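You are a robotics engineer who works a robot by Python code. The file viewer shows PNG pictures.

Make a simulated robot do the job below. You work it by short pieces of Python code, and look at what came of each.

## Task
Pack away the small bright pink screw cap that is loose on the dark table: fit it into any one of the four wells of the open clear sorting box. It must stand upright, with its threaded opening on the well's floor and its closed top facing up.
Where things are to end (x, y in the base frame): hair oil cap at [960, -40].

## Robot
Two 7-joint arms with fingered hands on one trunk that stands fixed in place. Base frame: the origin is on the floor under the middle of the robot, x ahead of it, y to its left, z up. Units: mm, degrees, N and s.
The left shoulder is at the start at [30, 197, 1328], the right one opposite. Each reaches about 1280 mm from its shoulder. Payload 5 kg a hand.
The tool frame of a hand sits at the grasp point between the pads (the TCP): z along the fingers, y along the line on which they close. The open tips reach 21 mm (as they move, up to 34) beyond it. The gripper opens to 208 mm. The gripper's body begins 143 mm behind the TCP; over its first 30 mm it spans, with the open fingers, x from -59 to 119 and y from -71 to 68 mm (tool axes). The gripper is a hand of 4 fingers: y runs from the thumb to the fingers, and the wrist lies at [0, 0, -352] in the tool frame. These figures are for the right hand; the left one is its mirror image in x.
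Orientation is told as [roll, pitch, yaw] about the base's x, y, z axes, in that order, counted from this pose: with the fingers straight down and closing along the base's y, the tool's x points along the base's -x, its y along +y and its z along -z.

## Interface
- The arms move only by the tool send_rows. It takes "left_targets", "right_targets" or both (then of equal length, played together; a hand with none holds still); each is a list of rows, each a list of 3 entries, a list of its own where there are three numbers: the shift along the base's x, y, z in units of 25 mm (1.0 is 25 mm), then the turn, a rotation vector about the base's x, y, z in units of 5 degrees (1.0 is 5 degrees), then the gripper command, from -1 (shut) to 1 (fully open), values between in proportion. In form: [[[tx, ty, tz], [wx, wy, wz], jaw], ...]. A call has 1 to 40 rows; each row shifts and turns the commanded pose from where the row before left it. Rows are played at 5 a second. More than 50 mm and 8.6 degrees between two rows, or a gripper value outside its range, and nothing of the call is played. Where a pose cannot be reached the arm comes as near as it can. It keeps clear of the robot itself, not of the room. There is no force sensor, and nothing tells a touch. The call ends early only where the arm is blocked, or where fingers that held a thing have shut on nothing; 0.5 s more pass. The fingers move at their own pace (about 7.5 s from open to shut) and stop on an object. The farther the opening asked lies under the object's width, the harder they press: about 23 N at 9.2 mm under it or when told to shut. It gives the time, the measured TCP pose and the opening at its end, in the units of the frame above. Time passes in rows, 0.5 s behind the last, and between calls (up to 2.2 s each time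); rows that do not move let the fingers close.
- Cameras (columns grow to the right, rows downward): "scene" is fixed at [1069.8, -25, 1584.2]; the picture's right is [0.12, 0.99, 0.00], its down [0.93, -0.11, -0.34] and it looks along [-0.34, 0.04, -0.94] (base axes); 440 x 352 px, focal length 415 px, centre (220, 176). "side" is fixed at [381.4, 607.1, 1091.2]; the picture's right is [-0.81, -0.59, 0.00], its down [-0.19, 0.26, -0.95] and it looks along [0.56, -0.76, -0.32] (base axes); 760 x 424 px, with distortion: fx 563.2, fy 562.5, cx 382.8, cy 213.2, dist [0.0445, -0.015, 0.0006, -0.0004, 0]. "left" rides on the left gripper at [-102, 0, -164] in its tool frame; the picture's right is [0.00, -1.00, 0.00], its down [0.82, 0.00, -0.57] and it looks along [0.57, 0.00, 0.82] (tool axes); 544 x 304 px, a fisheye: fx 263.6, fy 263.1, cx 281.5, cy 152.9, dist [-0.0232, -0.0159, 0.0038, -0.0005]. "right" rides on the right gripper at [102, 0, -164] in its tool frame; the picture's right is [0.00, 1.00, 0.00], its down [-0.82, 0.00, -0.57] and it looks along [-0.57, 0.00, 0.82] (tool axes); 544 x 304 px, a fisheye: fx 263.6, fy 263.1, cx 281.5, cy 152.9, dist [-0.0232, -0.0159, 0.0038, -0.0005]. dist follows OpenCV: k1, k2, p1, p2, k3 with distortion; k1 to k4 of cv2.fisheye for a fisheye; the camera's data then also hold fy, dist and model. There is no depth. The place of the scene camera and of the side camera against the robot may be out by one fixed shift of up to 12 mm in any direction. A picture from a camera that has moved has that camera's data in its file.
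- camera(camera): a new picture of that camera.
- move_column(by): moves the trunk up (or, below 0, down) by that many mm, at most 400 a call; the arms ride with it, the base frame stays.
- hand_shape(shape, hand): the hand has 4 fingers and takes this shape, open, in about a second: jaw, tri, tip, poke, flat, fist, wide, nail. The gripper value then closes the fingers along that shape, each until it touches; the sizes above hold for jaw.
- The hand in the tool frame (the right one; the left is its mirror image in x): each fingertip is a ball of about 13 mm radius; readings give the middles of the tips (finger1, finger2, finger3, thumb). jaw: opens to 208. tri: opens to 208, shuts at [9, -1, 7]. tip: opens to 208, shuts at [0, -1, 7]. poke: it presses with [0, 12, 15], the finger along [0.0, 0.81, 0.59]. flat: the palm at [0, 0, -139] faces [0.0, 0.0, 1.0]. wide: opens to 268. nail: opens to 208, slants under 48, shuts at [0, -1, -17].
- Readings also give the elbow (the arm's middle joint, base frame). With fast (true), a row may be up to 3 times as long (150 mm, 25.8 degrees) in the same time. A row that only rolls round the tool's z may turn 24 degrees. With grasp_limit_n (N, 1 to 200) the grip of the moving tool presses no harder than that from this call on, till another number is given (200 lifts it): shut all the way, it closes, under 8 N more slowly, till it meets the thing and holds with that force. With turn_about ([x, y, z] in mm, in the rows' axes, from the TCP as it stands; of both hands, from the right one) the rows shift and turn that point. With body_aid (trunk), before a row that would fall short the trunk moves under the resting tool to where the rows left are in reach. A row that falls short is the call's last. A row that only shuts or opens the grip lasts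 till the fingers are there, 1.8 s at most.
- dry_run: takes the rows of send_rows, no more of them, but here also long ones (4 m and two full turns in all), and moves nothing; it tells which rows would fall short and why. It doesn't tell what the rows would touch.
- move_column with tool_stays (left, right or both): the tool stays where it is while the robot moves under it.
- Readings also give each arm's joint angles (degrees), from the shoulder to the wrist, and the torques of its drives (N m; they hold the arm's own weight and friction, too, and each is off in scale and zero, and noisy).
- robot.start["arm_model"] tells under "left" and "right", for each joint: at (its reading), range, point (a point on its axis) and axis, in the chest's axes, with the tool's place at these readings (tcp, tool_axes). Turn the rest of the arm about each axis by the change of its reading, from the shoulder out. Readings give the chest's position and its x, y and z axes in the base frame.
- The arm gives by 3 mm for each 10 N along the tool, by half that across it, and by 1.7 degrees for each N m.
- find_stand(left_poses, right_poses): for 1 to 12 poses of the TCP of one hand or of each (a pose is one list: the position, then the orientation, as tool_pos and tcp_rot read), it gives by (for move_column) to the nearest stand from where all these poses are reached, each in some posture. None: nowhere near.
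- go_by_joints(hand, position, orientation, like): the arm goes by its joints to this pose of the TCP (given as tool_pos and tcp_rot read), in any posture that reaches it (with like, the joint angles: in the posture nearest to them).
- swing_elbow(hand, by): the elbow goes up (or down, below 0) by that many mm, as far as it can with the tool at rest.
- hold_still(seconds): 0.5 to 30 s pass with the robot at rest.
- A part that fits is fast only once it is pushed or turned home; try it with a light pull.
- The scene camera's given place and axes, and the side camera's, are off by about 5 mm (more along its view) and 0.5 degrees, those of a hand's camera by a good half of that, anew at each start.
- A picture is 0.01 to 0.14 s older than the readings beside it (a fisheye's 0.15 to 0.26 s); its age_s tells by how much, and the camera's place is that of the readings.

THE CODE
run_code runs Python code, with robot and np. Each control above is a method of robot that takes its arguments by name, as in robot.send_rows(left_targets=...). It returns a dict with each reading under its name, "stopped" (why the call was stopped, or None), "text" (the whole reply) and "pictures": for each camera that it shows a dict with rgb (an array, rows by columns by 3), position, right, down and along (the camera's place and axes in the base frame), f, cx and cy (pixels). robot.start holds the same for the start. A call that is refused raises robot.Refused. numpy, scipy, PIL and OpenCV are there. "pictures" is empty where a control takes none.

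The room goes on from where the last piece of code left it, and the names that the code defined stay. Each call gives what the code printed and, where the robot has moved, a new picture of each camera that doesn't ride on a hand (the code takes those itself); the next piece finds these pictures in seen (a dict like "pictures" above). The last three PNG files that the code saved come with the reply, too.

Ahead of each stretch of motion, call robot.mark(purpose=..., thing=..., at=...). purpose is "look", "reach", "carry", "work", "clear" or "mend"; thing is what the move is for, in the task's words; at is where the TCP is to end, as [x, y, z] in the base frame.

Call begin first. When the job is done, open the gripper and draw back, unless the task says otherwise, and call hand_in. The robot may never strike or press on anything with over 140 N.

Request:
begin()

```text
The code runs in /workdir/runs/start0.
t: 0.0
left_tool_pos: [750.0, 306.1, 980.2]
left_tcp_rot: [0.1, 0.1, 0.0]
left_width: 207.8
left_shape: jaw
left_fingertips: [[-36.6, 117.5, 8.5], [-0.2, 117.8, 8.4], [37.0, 116.4, 8.1], [0.6, -119.6, 6.2]]
left_joint angles: [-1.3, 45.2, -13.8, 88.0, -14.2, 45.4, 91.4]
left_joint torques: [-17.86, -51.36, 5.1, -17.1, 0.62, 0.62, 0.31]
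left_elbow: [399.7, 304.2, 1618.1]
right_tool_pos: [703.4, -270.5, 961.1]
right_tcp_rot: [0.1, 0.0, 0.0]
right_width: 207.9
right_shape: jaw
right_fingertips: [[36.3, 116.1, 9.6], [-0.1, 116.0, 8.7], [-37.5, 116.4, 8.7], [-0.3, -119.2, 5.6]]
right_joint angles: [0.9, 42.2, -7.4, 97.8, -23.6, 40.2, -78.2]
right_joint torques: [-17.14, -42.49, 8.42, -14.53, 0.0, -0.16, -0.02]
right_elbow: [383.6, -319.7, 1630.3]
trunk travel left (down, up): [-180.0, 310.0]
chest position: [7.0, 0.3, 1326.0]
chest axes: [[1.0, -0.0002, -0.0046], [0.0002, 1.0, -0.0001], [0.0046, 0.0001, 1.0]]
at 0 s; pictures: scene, side
```

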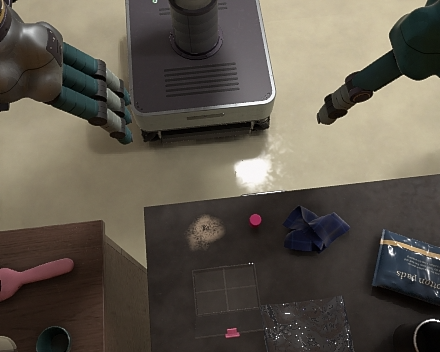

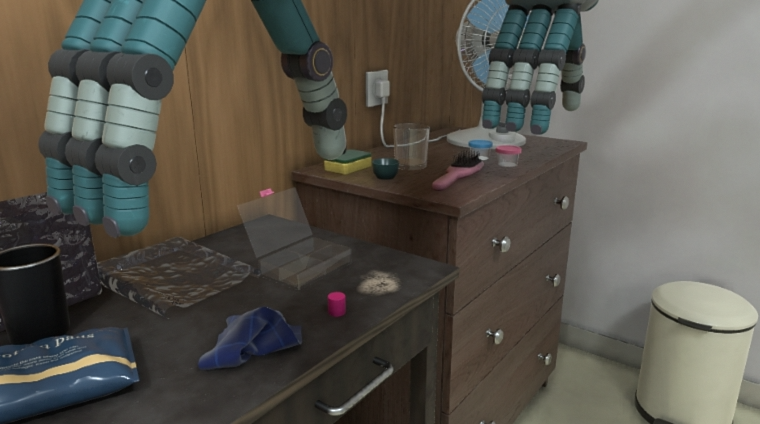

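```python
import cv2, json
from PIL import Image
s=robot.start
print([k for k in s])
for k,p in s['pictures'].items():
    print(k,{a:b for a,b in p.items() if a!='rgb'})
print(s['arm_model'])
P=s['pictures']
def crop(p,box,sc,name):
    im=Image.fromarray(p['rgb'] if isinstance(p,dict) else p).crop(box)
    im=im.resize((im.width*sc,im.height*sc),Image.BICUBIC); im.save(name)
crop(P['scene'],(170,195,310,352),7,'a.png')
crop(P['side'],(220,175,420,335),6,'b.png')
```

```text
['stopped', 'text', 't', 'left_tool_pos', 'left_tcp_rot', 'left_width', 'left_shape', 'left_fingertips', 'left_joint angles', 'left_joint torques', 'left_elbow', 'right_tool_pos', 'right_tcp_rot', 'right_width', 'right_shape', 'right_fingertips', 'right_joint angles', 'right_joint torques', 'right_elbow', 'trunk travel left (down, up)', 'chest position', 'chest axes', 'pictures', 'arm_model']
scene {'position': array([1069.8,  -25. , 1584.2]), 'right': array([0.1169, 0.9931, 0.    ]), 'down': array([ 0.9326, -0.1098, -0.3438]), 'along': array([-0.3414,  0.0402, -0.9391]), 'f': 414.8, 'cx': 220.0, 'cy': 176.0, 'age_s': 0.092}
right {'position': array([ 600.8, -271.1, 1126.1]), 'right': array([5.8e-03, 1.0e+00, 1.0e-04]), 'down': array([ 0.8198, -0.0048,  0.5725]), 'along': array([ 0.5725, -0.0033, -0.8198]), 'f': 263.6, 'cx': 281.5, 'cy': 152.9, 'fy': 263.1, 'dist': array([-0.0232, -0.0159,  0.0038, -0.0005]), 'model': 'fisheye', 'age_s': 0.184}
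left {'position': array([ 852.1,  306.8, 1143.6]), 'right': array([ 4.3e-03, -1.0e+00,  1.0e-04]), 'down': array([-0.8199, -0.0034,  0.5725]), 'along': array([-0.5725, -0.0025, -0.8199]), 'f': 263.6, 'cx': 281.5, 'cy': 152.9, 'fy': 263.1, 'dist': array([-0.0232, -0.0159,  0.0038, -0.0005]), 'model': 'fisheye', 'age_s': 0.227}
side {'position': array([ 381.4,  607.1, 1091.2]), 'right': array([-0.8056, -0.5924,  0.    ]), 'down': array([-0.1912,  0.26  , -0.9465]), 'along': array([ 0.5607, -0.7625, -0.3228]), 'f': 563.2, 'cx': 382.8, 'cy': 213.2, 'fy': 562.5, 'dist': array([ 0.0445, -0.015 ,  0.0006, -0.0004,  0.    ]), 'model': 'radial', 'age_s': 0.094}
{'left': {'at': [-1.29, 45.15, -13.85, 88.03, -14.17, 45.37, 91.43], 'range': [[-129.0, 129.0], [-84.0, 118.0], [-147.0, 147.0], [2.0, 147.0], [-164.0, 164.0], [-115.0, 115.0], [-172.0, 172.0]], 'point': [[24.6, 135.7, -165.4], [23.9, 196.7, 1.9], [125.2, 229.2, 98.2], [391.4, 304.1, 292.0], [522.1, 311.3, 223.5], [737.4, 306.0, 14.3], [738.0, 306.0, -55.7]], 'axis': [[-0.0043, 0.3428, 0.9394], [0.0241, 0.9392, -0.3426], [-0.7057, -0.2267, -0.6712], [-0.146, 0.9736, -0.1753], [-0.7171, 0.0179, 0.6967], [0.0252, 0.9997, 0.0003], [-0.0082, -0.0001, 1.0]], 'slides': [False, False, False, False, False, False, False], 'tcp': [740.3, 306.0, -337.9], 'tool_axes': [[-1.0, 0.0003, -0.0082], [0.0003, 1.0, 0.0001], [0.0082, 0.0001, -1.0]]}, 'right': {'at': [0.9, 42.25, -7.37, 97.77, -23.57, 40.17, -78.21], 'range': [[-129.0, 129.0], [-84.0, 118.0], [-147.0, 147.0], [2.0, 147.0], [-164.0, 164.0], [-115.0, 115.0], [-172.0, 172.0]], 'point': [[24.6, -136.0, -165.4], [23.9, -197.0, 1.8], [119.9, -234.9, 101.5], [375.6, -319.1, 305.3], [498.6, -311.1, 223.8], [690.2, -271.3, -4.0], [690.8, -271.3, -74.0]], 'axis': [[0.0043, 0.343, -0.9393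], [0.0141, 0.9392, 0.343], [0.6691, -0.2638, 0.6948], [0.1092, 0.9596, 0.2592], [0.6379, 0.1323, -0.7587], [-0.2048, 0.9788, -0.0015], [0.0085, 0.0003, -1.0]], 'slides': [False, False, False, False, False, False, False], 'tcp': [693.2, -271.2, -356.1], 'tool_axes': [[-1.0, -0.0004, -0.0085], [-0.0004, 1.0, 0.0003], [0.0085, 0.0003, -1.0]]}}
at 0 s; pictures: a.png, b.png
```

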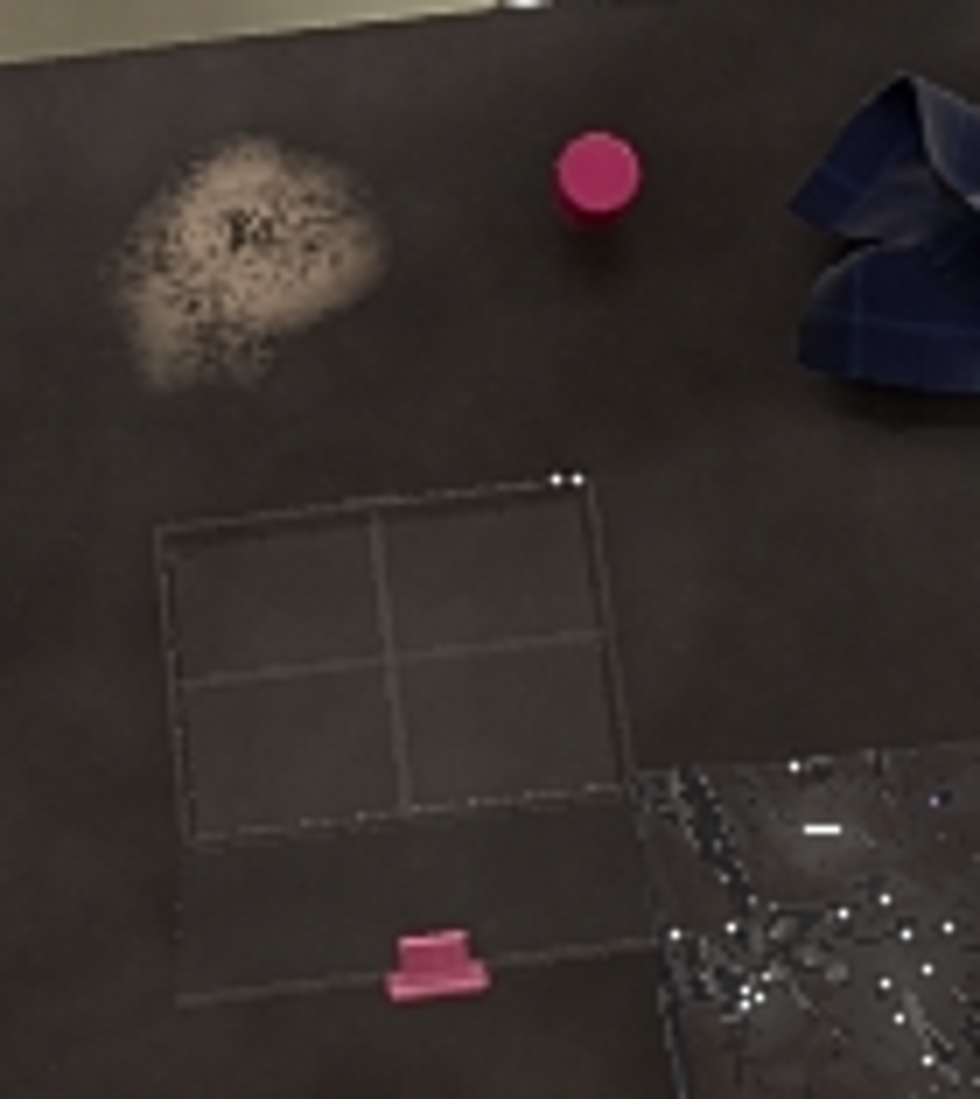

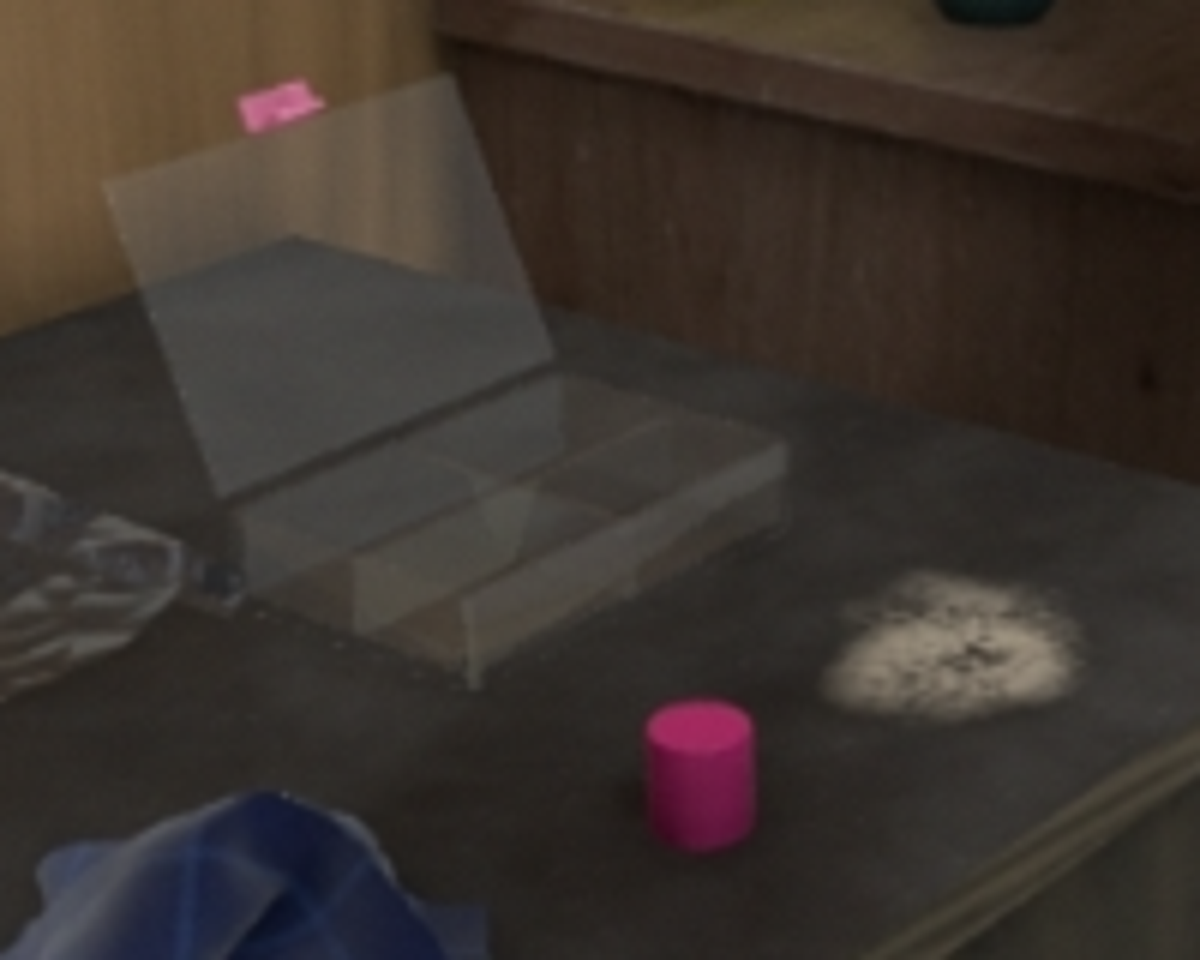

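```python
def Kmat(p): return np.array([[p['f'],0,p['cx']],[0,p.get('fy',p['f']),p['cy']],[0,0,1.]])
def ray(p,uv):
    uv=np.array(uv,float).reshape(1,1,2)
    if p.get('model')=='fisheye': n=cv2.fisheye.undistortPoints(uv,Kmat(p),np.array(p['dist'])).ravel()
    elif 'dist' in p: n=cv2.undistortPoints(uv,Kmat(p),np.array(p['dist'])).ravel()
    else: n=(uv.ravel()-[p['cx'],p['cy']])/p['f']
    d=n[0]*p['right']+n[1]*p['down']+p['along']
    return np.array(p['position']),d/np.linalg.norm(d)
def proj(p,X):
    X=np.atleast_2d(np.array(X,float))-p['position']
    c=np.stack([X@p['right'],X@p['down'],X@p['along']],1)
    if p.get('model')=='fisheye': u=cv2.fisheye.projectPoints(c.reshape(-1,1,3),np.zeros(3),np.zeros(3),Kmat(p),np.array(p['dist']))[0]
    else: u=cv2.projectPoints(c.reshape(-1,1,3),np.zeros(3),np.zeros(3),Kmat(p),np.array(p.get('dist',np.zeros(5))))[0]
    return u.reshape(-1,2)
def tri(rs):
    A=np.zeros((3,3));b=np.zeros(3)
    for o,d in rs:
        M=np.eye(3)-np.outer(d,d);A+=M;b+=M@o
    X=np.linalg.solve(A,b)
    return X,[np.linalg.norm(np.cross(X-o,d)) for o,d in rs]
def onz(p,uv,z):
    o,d=ray(p,uv);return o+d*(z-o[2])/d[2]
np.set_printoptions(precision=1,suppress=True)
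A=lambda x,y:(170+x/7-.5,195+y/7-.5)
B=lambda x,y:(220+x/6-.5,175+y/6-.5)
pts={'captop':(A(598,172),B(700,725)),'nearL':(A(590,482),B(468,598)),'nearR':(A(158,528),B(787,441)),'farL':(A(628,787),B(240,513)),'farR':(A(190,840),B(560,372)),'lidR':(A(177,1002),B(450,75)),'lidL':(A(655,942),B(106,185)),'latch':(A(436,965),B(280,105)),'stain':(A(250,230),B(972,657))}
for k,(a,b) in pts.items():
    print(k,*tri([ray(P['scene'],a),ray(P['side'],b)]))
crop(P['right'],(0,0,544,304),2,'a.png');crop(P['left'],(0,0,544,304),2,'b.png')
crop(P['scene'],(0,0,440,352),3,'c.png')
```

```text
captop [860.4  72.  724.4] [np.float64(3.197631053648004), np.float64(3.1976310536481725)]
nearL [952.4  55.6 725.8] [np.float64(3.493143007310012), np.float64(3.4931430073101017)]
nearR [951.1 -70.6 727. ] [np.float64(3.1363617938118624), np.float64(3.136361793811767)]
farL [1038.2   53.9  726.8] [np.float64(3.2232455531601154), np.float64(3.2232455531601962)]
farR [1037.7  -69.9  728.4] [np.float64(3.3731127401461585), np.float64(3.373112740146156)]
lidR [1078.6  -72.3  812.5] [np.float64(2.783874082224069), np.float64(2.7838740822237087)]
lidL [1080.9   50.   810.2] [np.float64(0.45079633780671513), np.float64(0.4507963378067918)]
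latch [1078.2   -7.   819.3] [np.float64(1.8565021876452403), np.float64(1.8565021876451238)]
stain [860.  -35.  699.9] [np.float64(3.2150603233641677), np.float64(3.215060323364138)]
at 0 s; pictures: a.png, b.png, c.png
```

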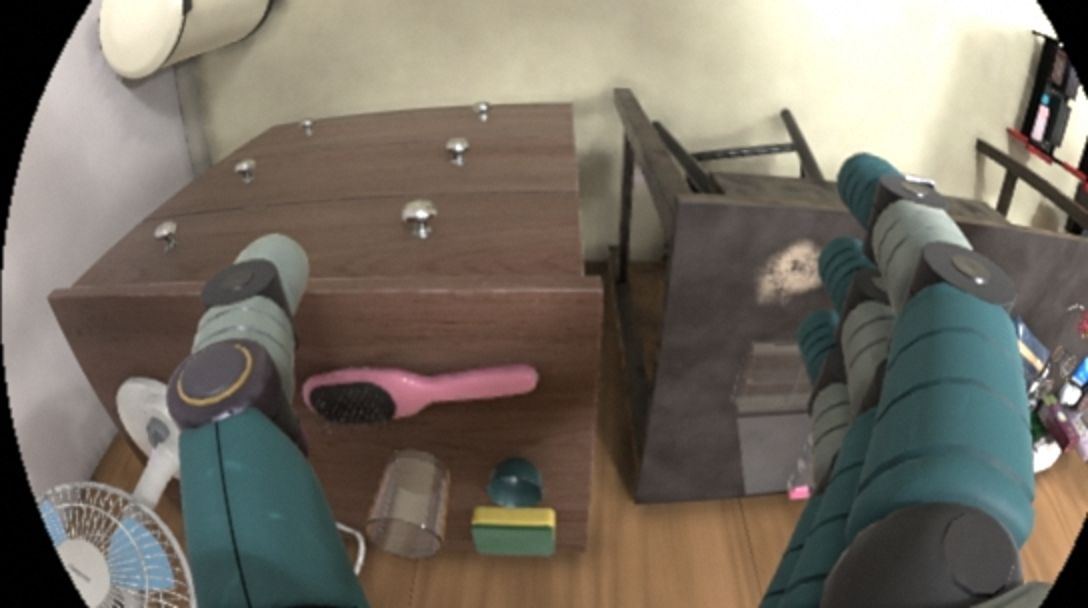

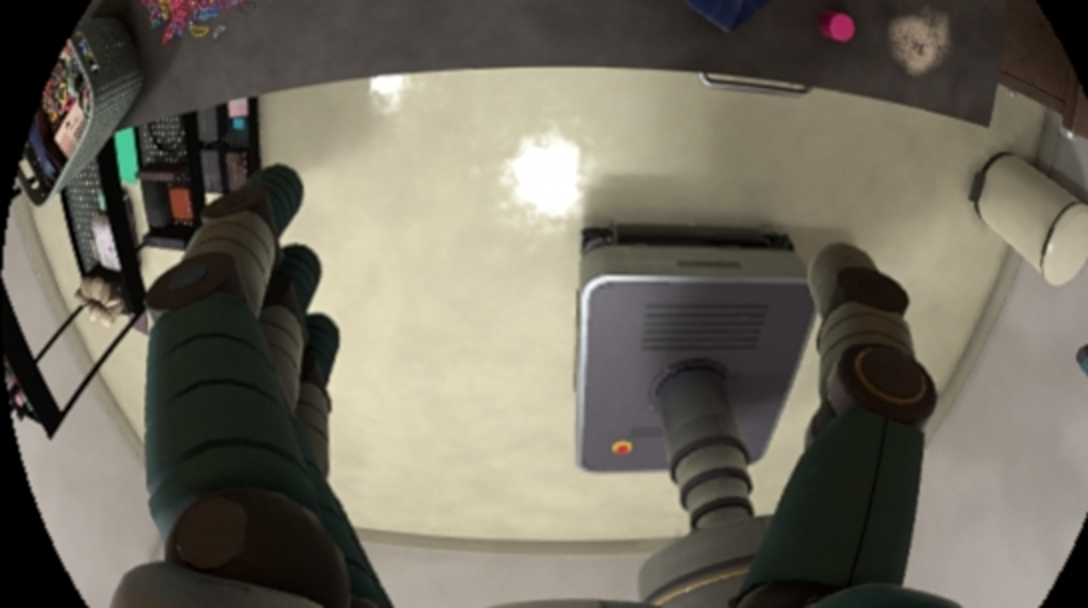

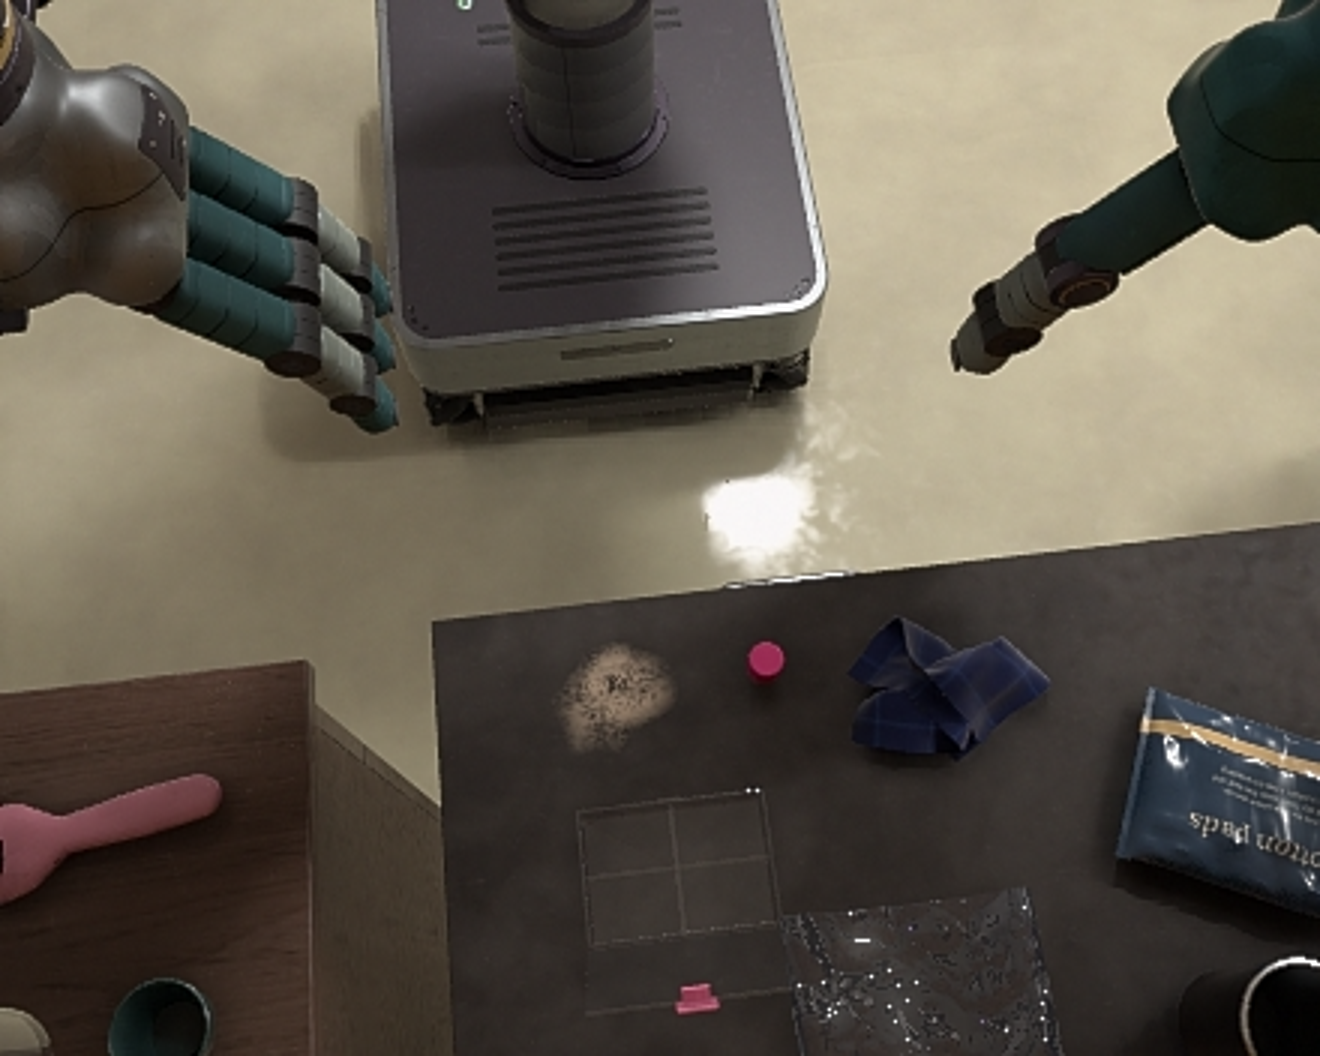

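```python
from scipy.spatial.transform import Rotation as Rot
R0=np.diag([-1.,1,-1])
def Rt(rpy): return Rot.from_euler('xyz',rpy,degrees=True).as_matrix()@R0
def tips(r,h): return np.array(r[h+'_tool_pos'])+np.array(r[h+'_fingertips'])@Rt(r[h+'_tcp_rot']).T
def view(p,box,sc,name,pts=None,balls=None,lines=None,gain=1.0):
    im=Image.fromarray(p['rgb']).crop(box)
    im=np.array(im.resize((im.width*sc,im.height*sc),Image.BICUBIC))
    im=np.clip(im.astype(float)*gain,0,255).astype(np.uint8)
    T=lambda u:((u+.5-np.array(box[:2]))*sc)
    if pts is not None:
        for u in T(proj(p,pts)): cv2.circle(im,tuple(int(round(v)) for v in u),2,(0,255,0),-1)
    if balls is not None:
        for b in balls:
            d=b-p['position'];d/=np.linalg.norm(d);e1=np.cross(d,[0.1,0.2,1]);e1/=np.linalg.norm(e1);e2=np.cross(d,e1)
            a=np.linspace(0,2*np.pi,36)
            for u in T(proj(p,b+13*(np.outer(np.cos(a),e1)+np.outer(np.sin(a),e2)))): cv2.circle(im,tuple(int(round(v)) for v in u),1,(255,255,0),-1)
    if lines is not None:
        for a,b in lines:
            for u in T(proj(p,np.linspace(a,b,20))): cv2.circle(im,tuple(int(round(v)) for v in u),1,(0,255,255),-1)
    if name: Image.fromarray(im).save(name)
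    return im
bl=np.vstack([tips(s,'left'),tips(s,'right')])
i1=view(P['side'],(30,130,170,250),5,None,balls=bl);i2=view(P['side'],(280,60,380,180),5,None,balls=bl)
Image.fromarray(np.hstack([i1,i2])).save('a.png')
view(P['side'],(470,50,600,150),8,'b.png',balls=bl)
i1=view(P['scene'],(90,80,150,150),10,None,balls=bl,gain=1.5);i2=view(P['scene'],(300,70,360,140),10,None,balls=bl,gain=1.5)
Image.fromarray(np.hstack([i1,i2])).save('c.png')
print(onz(P['left'],(840/2-.5,27/2-.5),725), onz(P['left'],(920/2-.5,42/2-.5),700), onz(P['right'],(793/2-.5,268/2-.5),700))
print(tri([ray(P['left'],(989/2-.5,126/2-.5)),ray(P['right'],(679/2-.5,198/2-.5))]))
print(tri([ray(P['scene'],(432/3-.5,621/3-.5)),ray(P['side'],(458,268))]))
```

```text
[847.1  75.6 725. ] [853.8 -34.3 700. ] [852.  -42.3 700. ]
(array([ 785.3, -168.5,  692. ]), [np.float64(0.8467662601045204), np.float64(0.8467662601043613)])
(array([ 796.2, -165.9,  696.5]), [np.float64(3.012071086088129), np.float64(3.012071086087969)])
at 0 s; pictures: a.png, b.png, c.png
```

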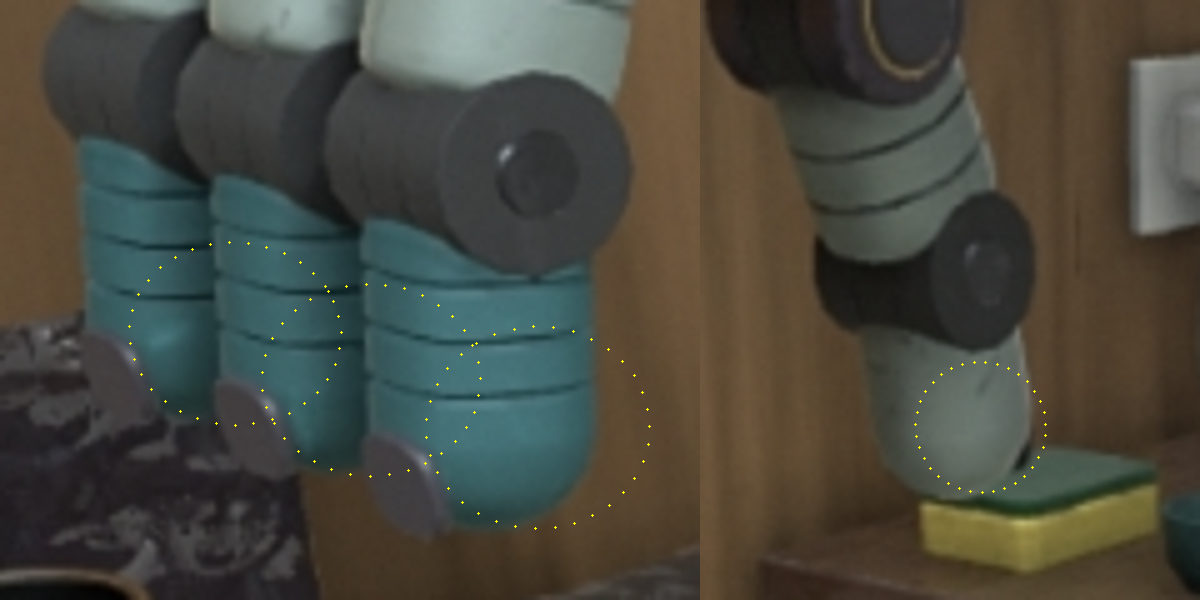

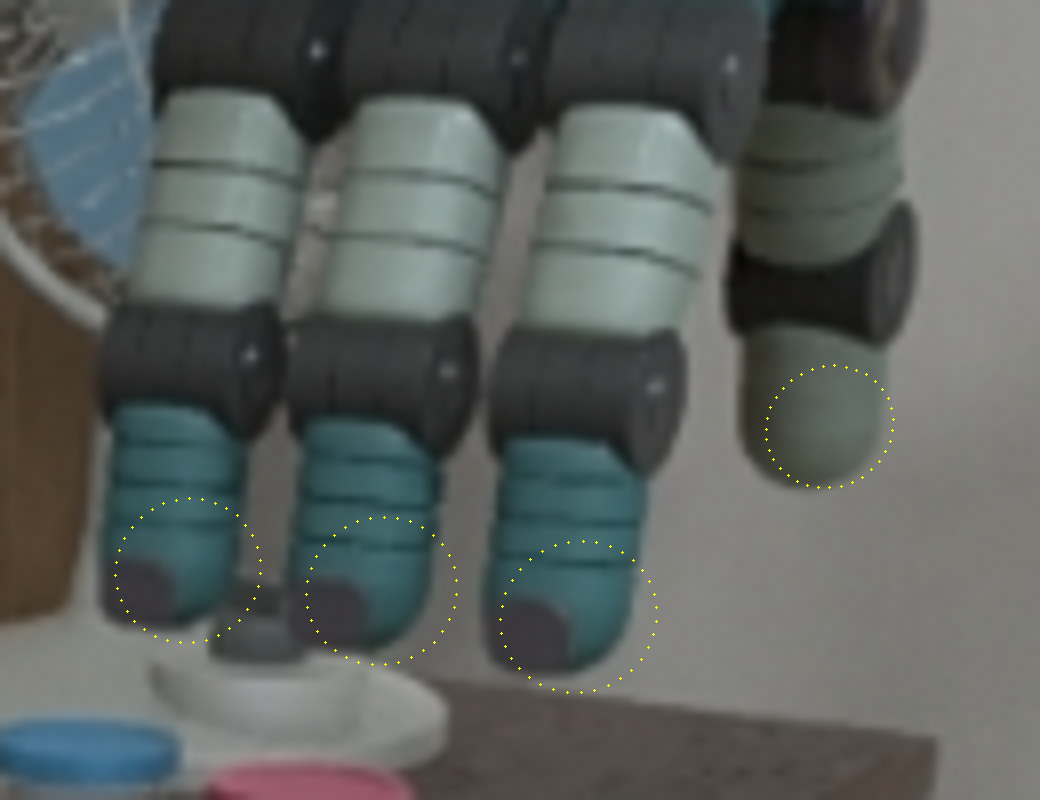

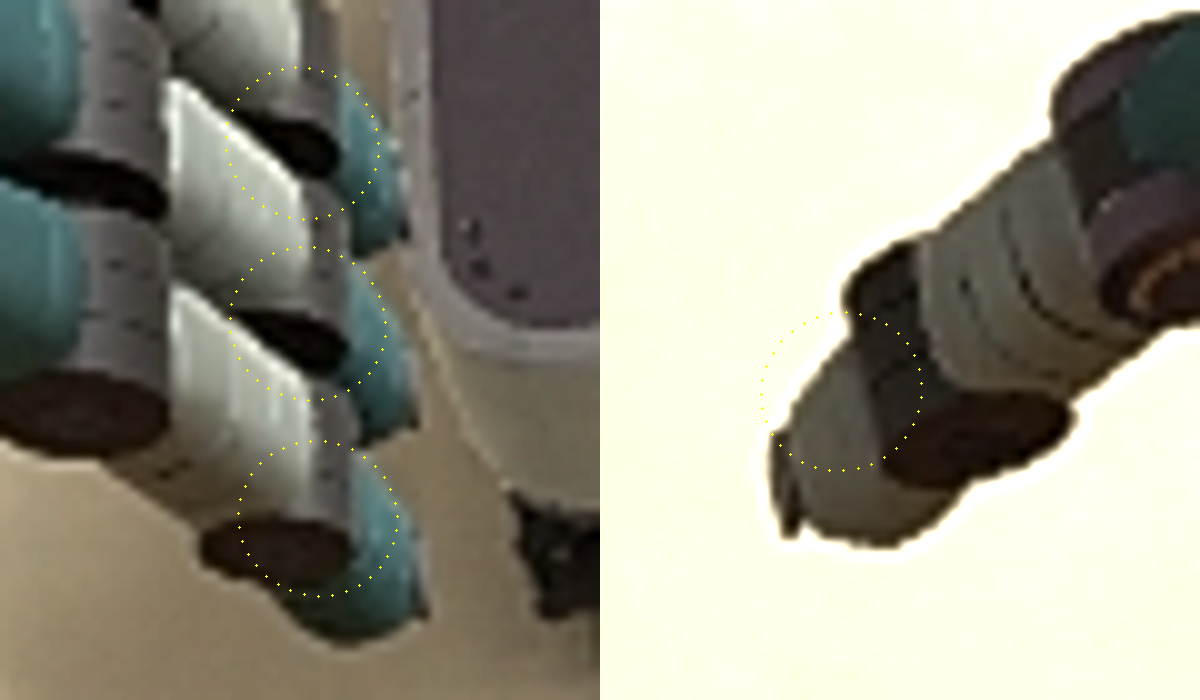

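```python
def mkrows(p0,R_0,wps,Rs,jaws):
    rows=[];p=np.array(p0,float);R=R_0
    for q,Q,j in zip(wps,Rs,jaws):
        rows.append([list((np.array(q)-p)/25),list(Rot.from_matrix(Q@R.T).as_rotvec(degrees=True)/5),float(j)]);p=np.array(q,float);R=Q
    return rows
jw=lambda w:w/208*2-1
def ease(n):
    t=np.arange(1,n+1)/n;return t*t*(3-2*t)
def bez(C,t):
    C=[np.array(c,float) for c in C]
    while len(C)>1: C=[a*(1-t)+b*t for a,b in zip(C,C[1:])]
    return C[0]
def path(C,Ra,Rb,n,jaw,rotend=1.0):
    ts=ease(n);rv=Rot.from_matrix(Rb@Ra.T).as_rotvec()
    return mkrows(C[0],Ra,[bez(C,t) for t in ts],[Rot.from_rotvec(rv*min(1,t/rotend)).as_matrix()@Ra for t in ts],[jaw]*n if np.isscalar(jaw) else jaw)
p0=np.array(s['right_tool_pos']);Ra=Rt(s['right_tcp_rot'])
for pitch in (-12,-16,-20):
    Rg=Rt([0,pitch,30])
    rows=mkrows(p0,Ra,[[840,68,775],[846,72,724],[850,68,770],[958,-41,765],[958,-41,735]],[Rg]*5,[jw(55)]*5)
    print(pitch,robot.dry_run(right_targets=rows)['text'])
print(tri([ray(P['scene'],(307/3-.5,661/3-.5)),ray(P['side'],(460,208))]))
```

```text
-12 every row is in reach
right fingertips at the last pose, as now bent (base frame): [[868.0, 42.0, 721.0], [899.0, 60.0, 728.0], [931.0, 78.0, 736.0], [1016.0, -144.0, 732.0]]
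-16 every row is in reach
right fingertips at the last pose, as now bent (base frame): [[869.0, 42.0, 718.0], [900.0, 60.0, 729.0], [931.0, 78.0, 739.0], [1016.0, -144.0, 732.0]]
-20 every row is in reach
right fingertips at the last pose, as now bent (base frame): [[870.0, 43.0, 716.0], [900.0, 60.0, 729.0], [930.0, 78.0, 742.0], [1017.0, -144.0, 732.0]]
(array([ 837.4, -238.4,  775.2]), [np.float64(3.9318075293685157), np.float64(3.931807529368295)])
at 0 s; pictures: scene, side
```

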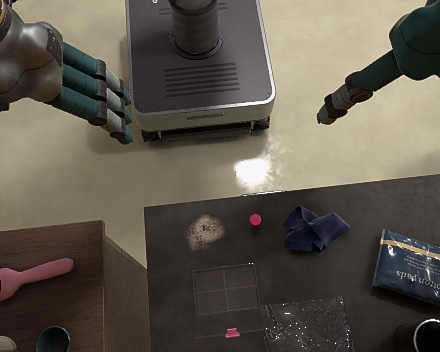

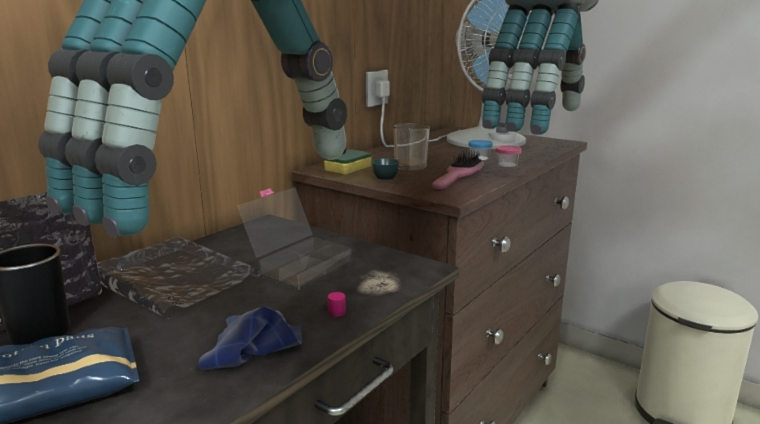

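```python
robot.mark(purpose='reach',thing='bright pink screw cap',at=[846,72,724])
r=robot.hand_shape(shape='tip',hand='right')
print(r['text'])
Rg=Rt([0,-16,30])
p0=np.array(r['right_tool_pos']);Ra=Rt(r['right_tcp_rot'])
pre=np.array([842,69,764.])
rows=path([p0,p0+[60,150,-50],pre+[-15,-25,60],pre],Ra,Rg,25,jw(50),0.9)
d=robot.dry_run(right_targets=rows);print(d['text'])
ft=np.array(r['right_fingertips'])@Rg.T+pre;print(ft)
if 'every row' in d['text'] and ft[:,2].min()>745:
    r1=robot.send_rows(right_targets=rows);print(r1['text'])
    c1=robot.camera(camera='right');print(c1['text']);H1=c1['pictures']['right']
    view(H1,(0,0,544,304),2,'a.png',balls=tips(r1,'right'))
```

```text
t: 0.9
left_tool_pos: [749.7, 306.5, 980.4]
left_tcp_rot: [0.1, 0.1, 0.0]
left_width: 207.8
left_shape: jaw
left_fingertips: [[-36.6, 117.5, 8.5], [-0.2, 117.8, 8.4], [37.0, 116.4, 8.1], [0.6, -119.6, 6.2]]
left_joint angles: [-1.3, 45.2, -13.8, 87.9, -14.1, 45.5, 91.4]
left_joint torques: [-18.41, -51.62, 4.36, -17.64, 0.58, 0.61, 0.26]
left_elbow: [399.7, 304.2, 1618.1]
right_tool_pos: [703.3, -270.2, 961.5]
right_tcp_rot: [0.1, 0.1, 0.0]
right_width: 207.9
right_shape: tip
right_fingertips: [[36.7, 162.4, -17.8], [-0.1, 116.0, 8.7], [-36.4, 162.6, -18.2], [0.0, -120.2, 5.7]]
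right_joint angles: [0.9, 42.2, -7.3, 97.7, -23.5, 40.3, -78.3]
right_joint torques: [-17.27, -41.34, 8.58, -14.37, 0.12, -0.22, 0.06]
right_elbow: [383.6, -319.7, 1630.3]
trunk travel left (down, up): [-180.0, 310.0]
chest position: [6.8, 0.2, 1326.0]
chest axes: [[1.0, 0.0, -0.0046], [0.0, 1.0, -0.0001], [0.0046, 0.0001, 1.0]]
every row is in reach
right fingertips at the last pose, as now bent (base frame): [[723.0, 188.0, 773.0], [784.0, 170.0, 757.0], [785.0, 224.0, 794.0], [901.0, -35.0, 761.0]]
[[726.  189.6 771. ]
 [786.2 170.7 755.7]
 [786.7 224.8 791.5]
 [903.5 -34.3 758.5]]
t: 7.0
left_tool_pos: [748.9, 307.5, 979.3]
left_tcp_rot: [0.0, 0.1, 0.0]
left_width: 207.8
left_shape: jaw
left_fingertips: [[-36.6, 117.5, 8.5], [-0.2, 117.8, 8.4], [37.0, 116.4, 8.1], [0.6, -119.6, 6.2]]
left_joint angles: [-1.3, 45.1, -13.9, 88.0, -14.1, 45.5, 91.4]
left_joint torques: [-18.21, -51.46, 4.87, -17.69, 0.54, 0.57, 0.28]
left_elbow: [399.7, 304.2, 1618.1]
right_tool_pos: [839.0, 68.9, 767.2]
right_tcp_rot: [-0.2, -15.9, 30.1]
right_width: 50.4
right_shape: tip
right_fingertips: [[37.2, 163.2, -19.8], [0.3, 38.2, 8.5], [-37.2, 163.9, -20.6], [-0.5, -41.5, 5.2]]
right_joint angles: [-11.3, 75.0, -1.8, 74.9, -35.1, 21.9, -79.8]
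right_joint torques: [-20.27, -51.35, 9.72, -15.07, -0.03, -1.39, -0.08]
right_elbow: [492.6, -139.0, 1438.1]
right joints allow a turn about the tool's z of: [320.0, -110.0]
trunk travel left (down, up): [-180.0, 310.0]
chest position: [7.1, 1.8, 1325.9]
chest axes: [[1.0, 0.0, -0.0049], [0.0, 1.0, -0.0012], [0.0049, 0.0012, 1.0]]
taken
at 7 s; pictures: scene, side, a.png
```

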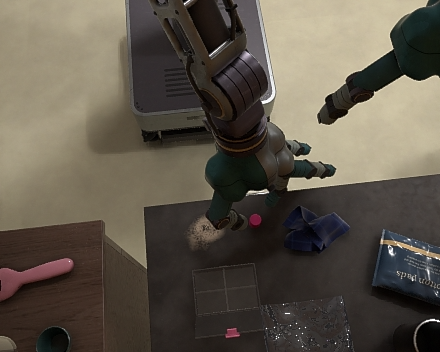

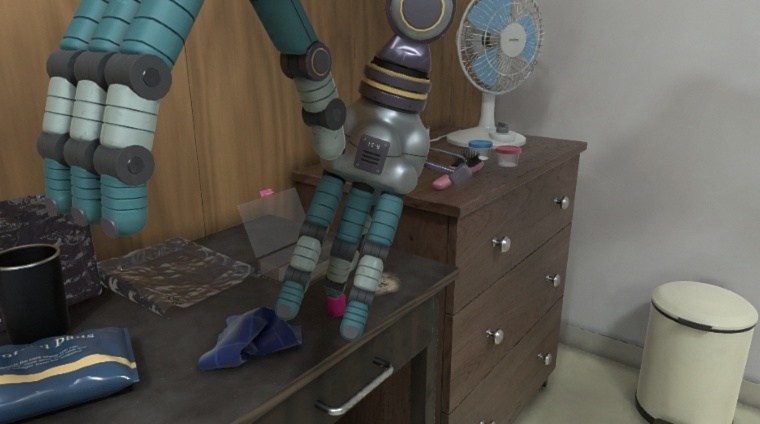

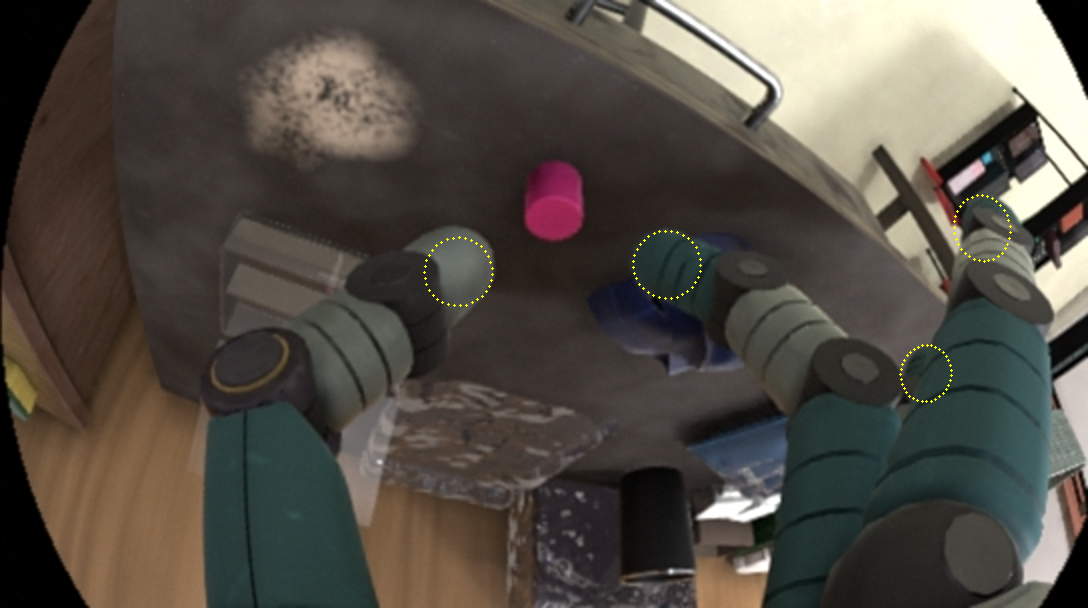

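```python
def avg(cam,n=8):
    ps=[robot.camera(camera=cam) for _ in range(n)]
    p=dict(ps[-1]['pictures'][cam]);p['rgb']=np.mean([q['pictures'][cam]['rgb'] for q in ps],0).round().astype(np.uint8);return p
print(c1.keys(),{k:v for k,v in H1.items() if k!='rgb'})
H1=avg('right');S1=avg('scene');D1=avg('side');L1=avg('left')
print(H1['position'])
b1=tips(r1,'right')
view(H1,(190,65,370,175),7,'a.png',balls=b1,gain=1.5)
view(S1,(190,170,310,260),10,'b.png',balls=b1,gain=2)
view(D1,(260,250,410,350),8,'c.png',balls=b1,gain=1.7)
```

```text
dict_keys(['stopped', 'text', 'taken', 'pictures']) {'position': array([716. ,  -2.5, 897.2]), 'right': array([-0.5,  0.9, -0. ]), 'down': array([0.5, 0.3, 0.8]), 'along': array([ 0.7,  0.4, -0.6]), 'f': 263.6, 'cx': 281.5, 'cy': 152.9, 'fy': 263.1, 'dist': array([-0., -0.,  0., -0.]), 'model': 'fisheye', 'age_s': 0.182}
[716.   -2.5 897.2]
at 7 s; pictures: a.png, b.png, c.png
```

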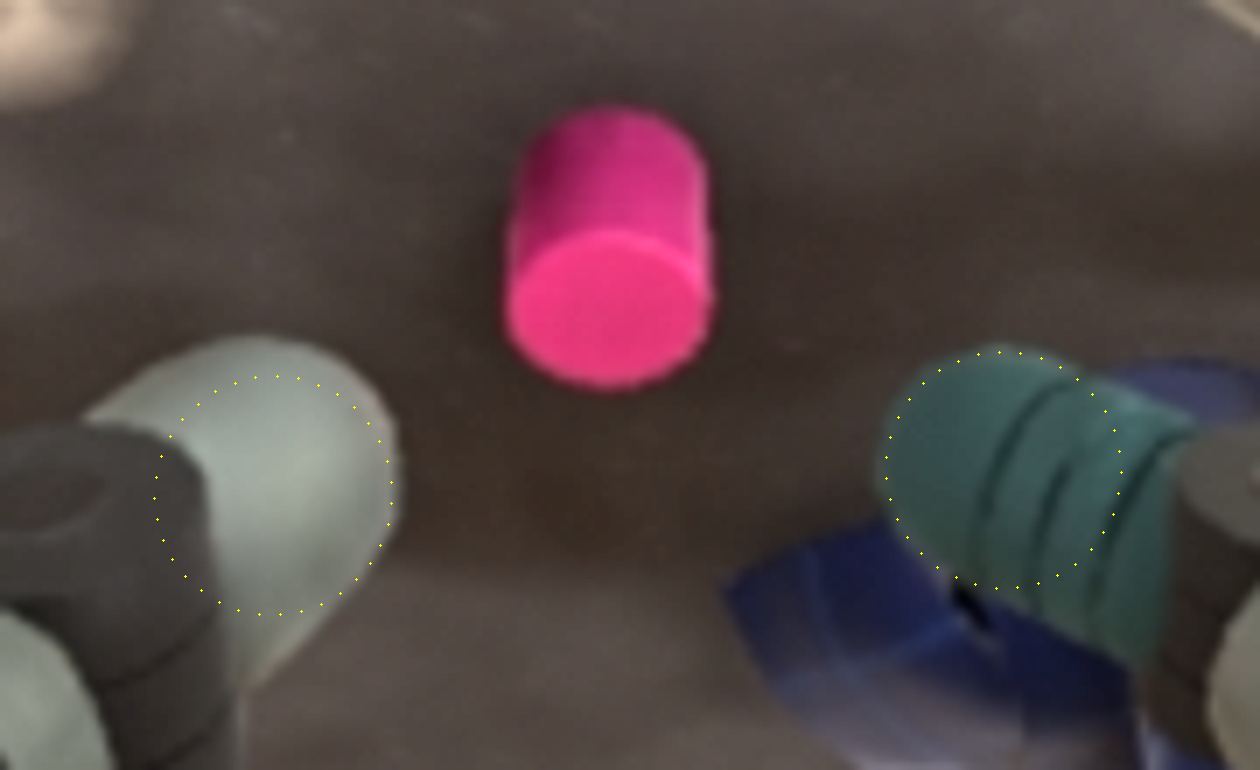

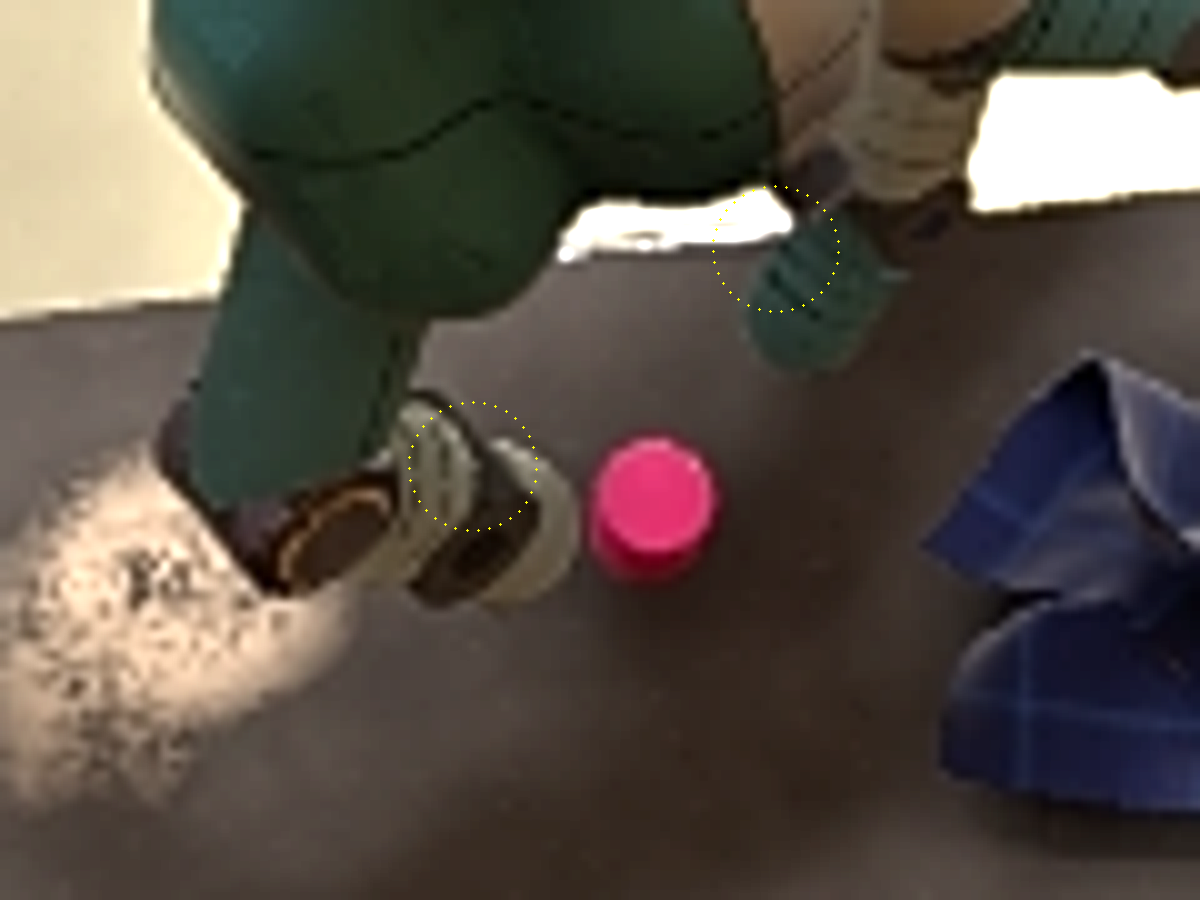

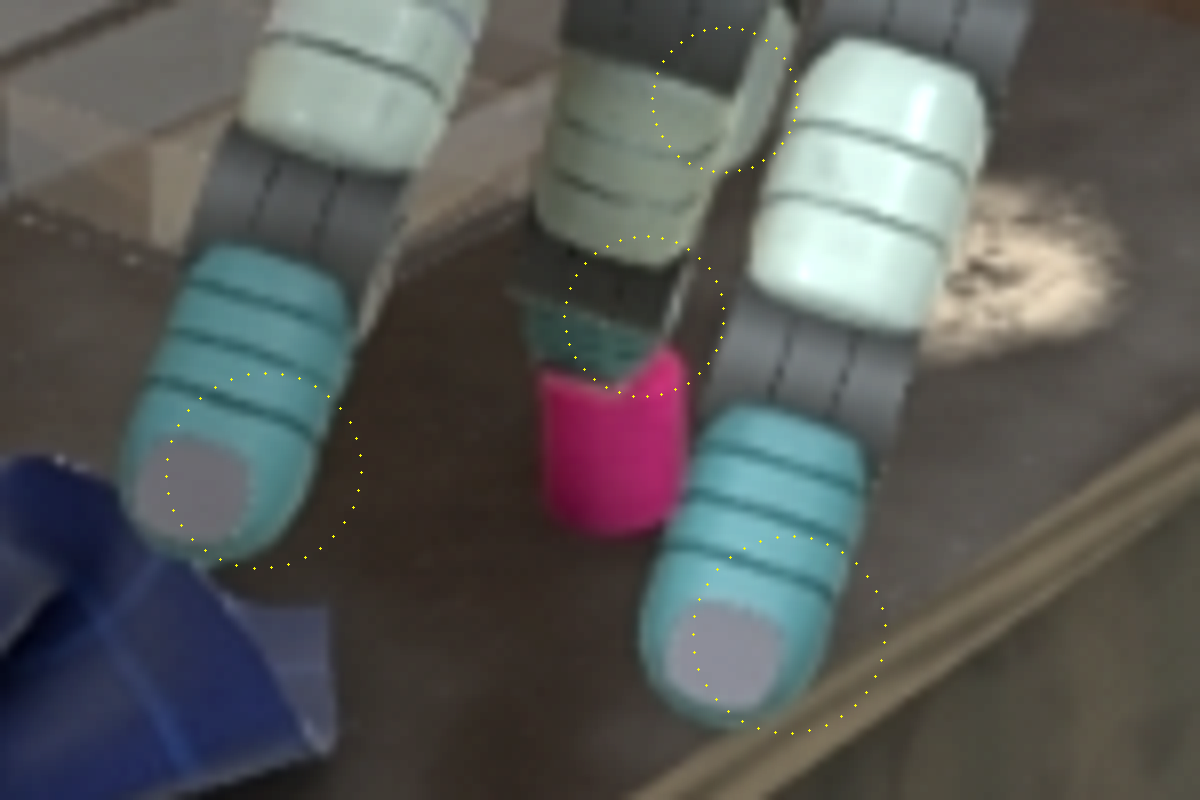

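```python
from scipy.optimize import least_squares
U=lambda x,y,sc,ox,oy:np.array([ox+x/sc-.5,oy+y/sc-.5])
tl=tips(s,'left');tr=tips(s,'right')
# (camera name, picture, known point or name, pixel, sigma)
obs=[('scene',P['scene'],tr[2],U(350,563,10,90,80),.8),('scene',P['scene'],tl[3],U(275,456,10,300,70),1),
('scene',S1,b1[1],U(808,312,10,190,170),.5),('scene',S1,b1[3],U(503,525,10,190,170),.8),
('side',P['side'],tl[2],U(480,425,5,30,130),2),('side',P['side'],tl[3],U(250,420,5,280,60),1.5),
('side',P['side'],tr[0],U(558,598,8,470,50),.8),('side',P['side'],tr[1],U(358,577,8,470,50),.8),('side',P['side'],tr[2],U(172,555,8,470,50),.8),('side',P['side'],tr[3],U(812,418,8,470,50),.8),
('side',D1,b1[2],U(218,468,8,260,250),.8),('side',D1,b1[0],U(737,628,8,260,250),.8),('side',D1,b1[1],U(597,312,8,260,250),.8),
('right',H1,b1[1],U(998,465,7,190,65),.9),('right',H1,b1[3],U(260,477,7,190,65),1.2),
('right',H1,'captop',U(609,309,7,190,65),.5),('right',H1,'stain',U(335,95,2,0,0),1.5),('right',H1,'nearR',U(243,213,2,0,0),1),
('left',P['left'],'captop',U(841,26,2,0,0),.8),('left',P['left'],'corner',U(989,126,2,0,0),.8),('right',P['right'],'corner',U(679,198,2,0,0),1),
('scene',P['scene'],'corner',U(432,621,3,0,0),.5),('side',P['side'],'corner',np.array([458,268]),1),('right',P['right'],'latch',U(799,492,2,0,0),1.5)]
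for k,(a,b) in pts.items():
    sg={'captop':.3,'lidL':3,'latch':1.5}.get(k,.6)
    obs+= [('scene',P['scene'],k,np.array(a),sg),('side',P['side'],k,np.array(b),sg)]
cams=['scene','side','right','left']
def corr(p,v):
    M=np.stack([p['right'],p['down'],p['along']],1);M2=M@Rot.from_rotvec(v[3:],degrees=True).as_matrix()
    q=dict(p);q['position']=p['position']+M@v[:3];q['right'],q['down'],q['along']=M2.T;return q
def BA(obs):
    names=sorted({o[2] for o in obs if isinstance(o[2],str)})
    X0=[tri([ray(o[1],o[3]) for o in obs if isinstance(o[2],str) and o[2]==n])[0] for n in names]
    sig=np.array([8,8,9,.5,.5,.5]*2+[2,2,3,.3,.3,.3]*2)
    def f(x):
        res=[]
        for c,p,n,u,sg in obs:
            i=cams.index(c);X=x[24+3*names.index(n):][:3] if isinstance(n,str) else n
            res+=list((proj(corr(p,x[6*i:6*i+6]),X)[0]-u)/sg)
        return np.r_[res,x[:24]/sig]
    o=least_squares(f,np.r_[np.zeros(24),np.ravel(X0)])
    sd=np.sqrt(np.diag(np.linalg.inv(o.jac.T@o.jac)))
    V={c:o.x[6*i:6*i+6] for i,c in enumerate(cams)};X={n:o.x[24+3*i:27+3*i] for i,n in enumerate(names)}
    for i,n in enumerate(names): print(n,X[n],sd[24+3*i:27+3*i])
    print(V);print(o.fun)
    return V,X
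V,X=BA(obs)
def cyl(c,R,h,n=30):
    a=np.linspace(0,2*np.pi,n,endpoint=False);ring=np.stack([np.cos(a),np.sin(a),0*a],1)*R
    return np.vstack([c+ring,c+ring-[0,0,h]])
i1=view(corr(H1,V['right']),(250,70,310,130),10,None,pts=cyl(X['captop'],12.5,26))
i2=view(corr(P['side'],V['side']),(322,290,352,320),20,None,pts=cyl(X['captop'],12.5,26))
Image.fromarray(np.hstack([i1,i2])).save('a.png')
view(corr(H1,V['right']),(90,90,220,190),9,'b.png',pts=[X[k] for k in X],gain=1.7)
```

```text
captop [849.5  69.4 724.9] [0.6 0.5 0.7]
corner [ 785.3 -169.3  695.6] [1.1 1.3 1.7]
farL [1025.9   51.2  723.8] [1.3 1.2 1.5]
farR [1026.   -72.5  724.6] [1.4 1.3 1.7]
latch [1066.6   -8.5  816.4] [2.2 2.  2.5]
lidL [1069.2   47.8  805.9] [4.5 4.3 5.3]
lidR [1067.6  -74.8  807.5] [1.4 1.4 1.6]
nearL [940.5  52.8 724.2] [1.2 1.2 1.3]
nearR [937.8 -73.8 719.4] [1.2 1.1 1.3]
stain [850.2 -39.2 699.5] [1.1 1.1 1.3]
{'scene': array([-3.2, -3.3,  4.7,  0.6, -0.2, -0.1]), 'side': array([ 3.1, -5.9,  5.1, -0.6,  0.2, -0.4]), 'right': array([ 1.7,  0.6, -1.4, -0.2, -0.1, -1.1]), 'left': array([ 1.3,  0.1, -1.3,  0. ,  0.1,  0.2])}
[-0.1  1.5  0.9 -0.6  0.4 -1.   0.3  0.1  0.4  0.9  0.6 -0.  -0.1  1.1
  0.3 -0.1 -1.  -0.1  0.3 -1.3 -0.7 -0.6  0.7  0.7  0.8 -1.4 -0.9 -0.1
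  0.7 -0.1  0.6 -2.   2.4 -1.  -2.3  5.7  0.9 -0.3 -0.6  0.3  0.2  1.
  0.   0.3  1.   0.  -0.8 -0.8  0.6  0.4 -0.9 -1.3 -0.5 -0.4 -0.5  0.
 -0.3 -0.9  2.1  5.1 -0.6 -0.4 -0.6  0.  -0.4 -0.3 -0.5  0.1 -0.2 -0.1
 -0.2  0.   0.5  0.3  0.5  0.   0.5 -0.1 -0.1 -0.6 -0.9  1.2  0.2 -1.2
 -0.4 -0.4  0.5  1.1 -0.4 -0.2  0.4 -0.7  0.6 -1.3  0.4 -0.8  0.9  0.3
 -0.5 -0.8 -0.4 -3.5  0.7  0.1 -0.4  0.1  0.4  0.6]
at 7 s; pictures: a.png, b.png
```

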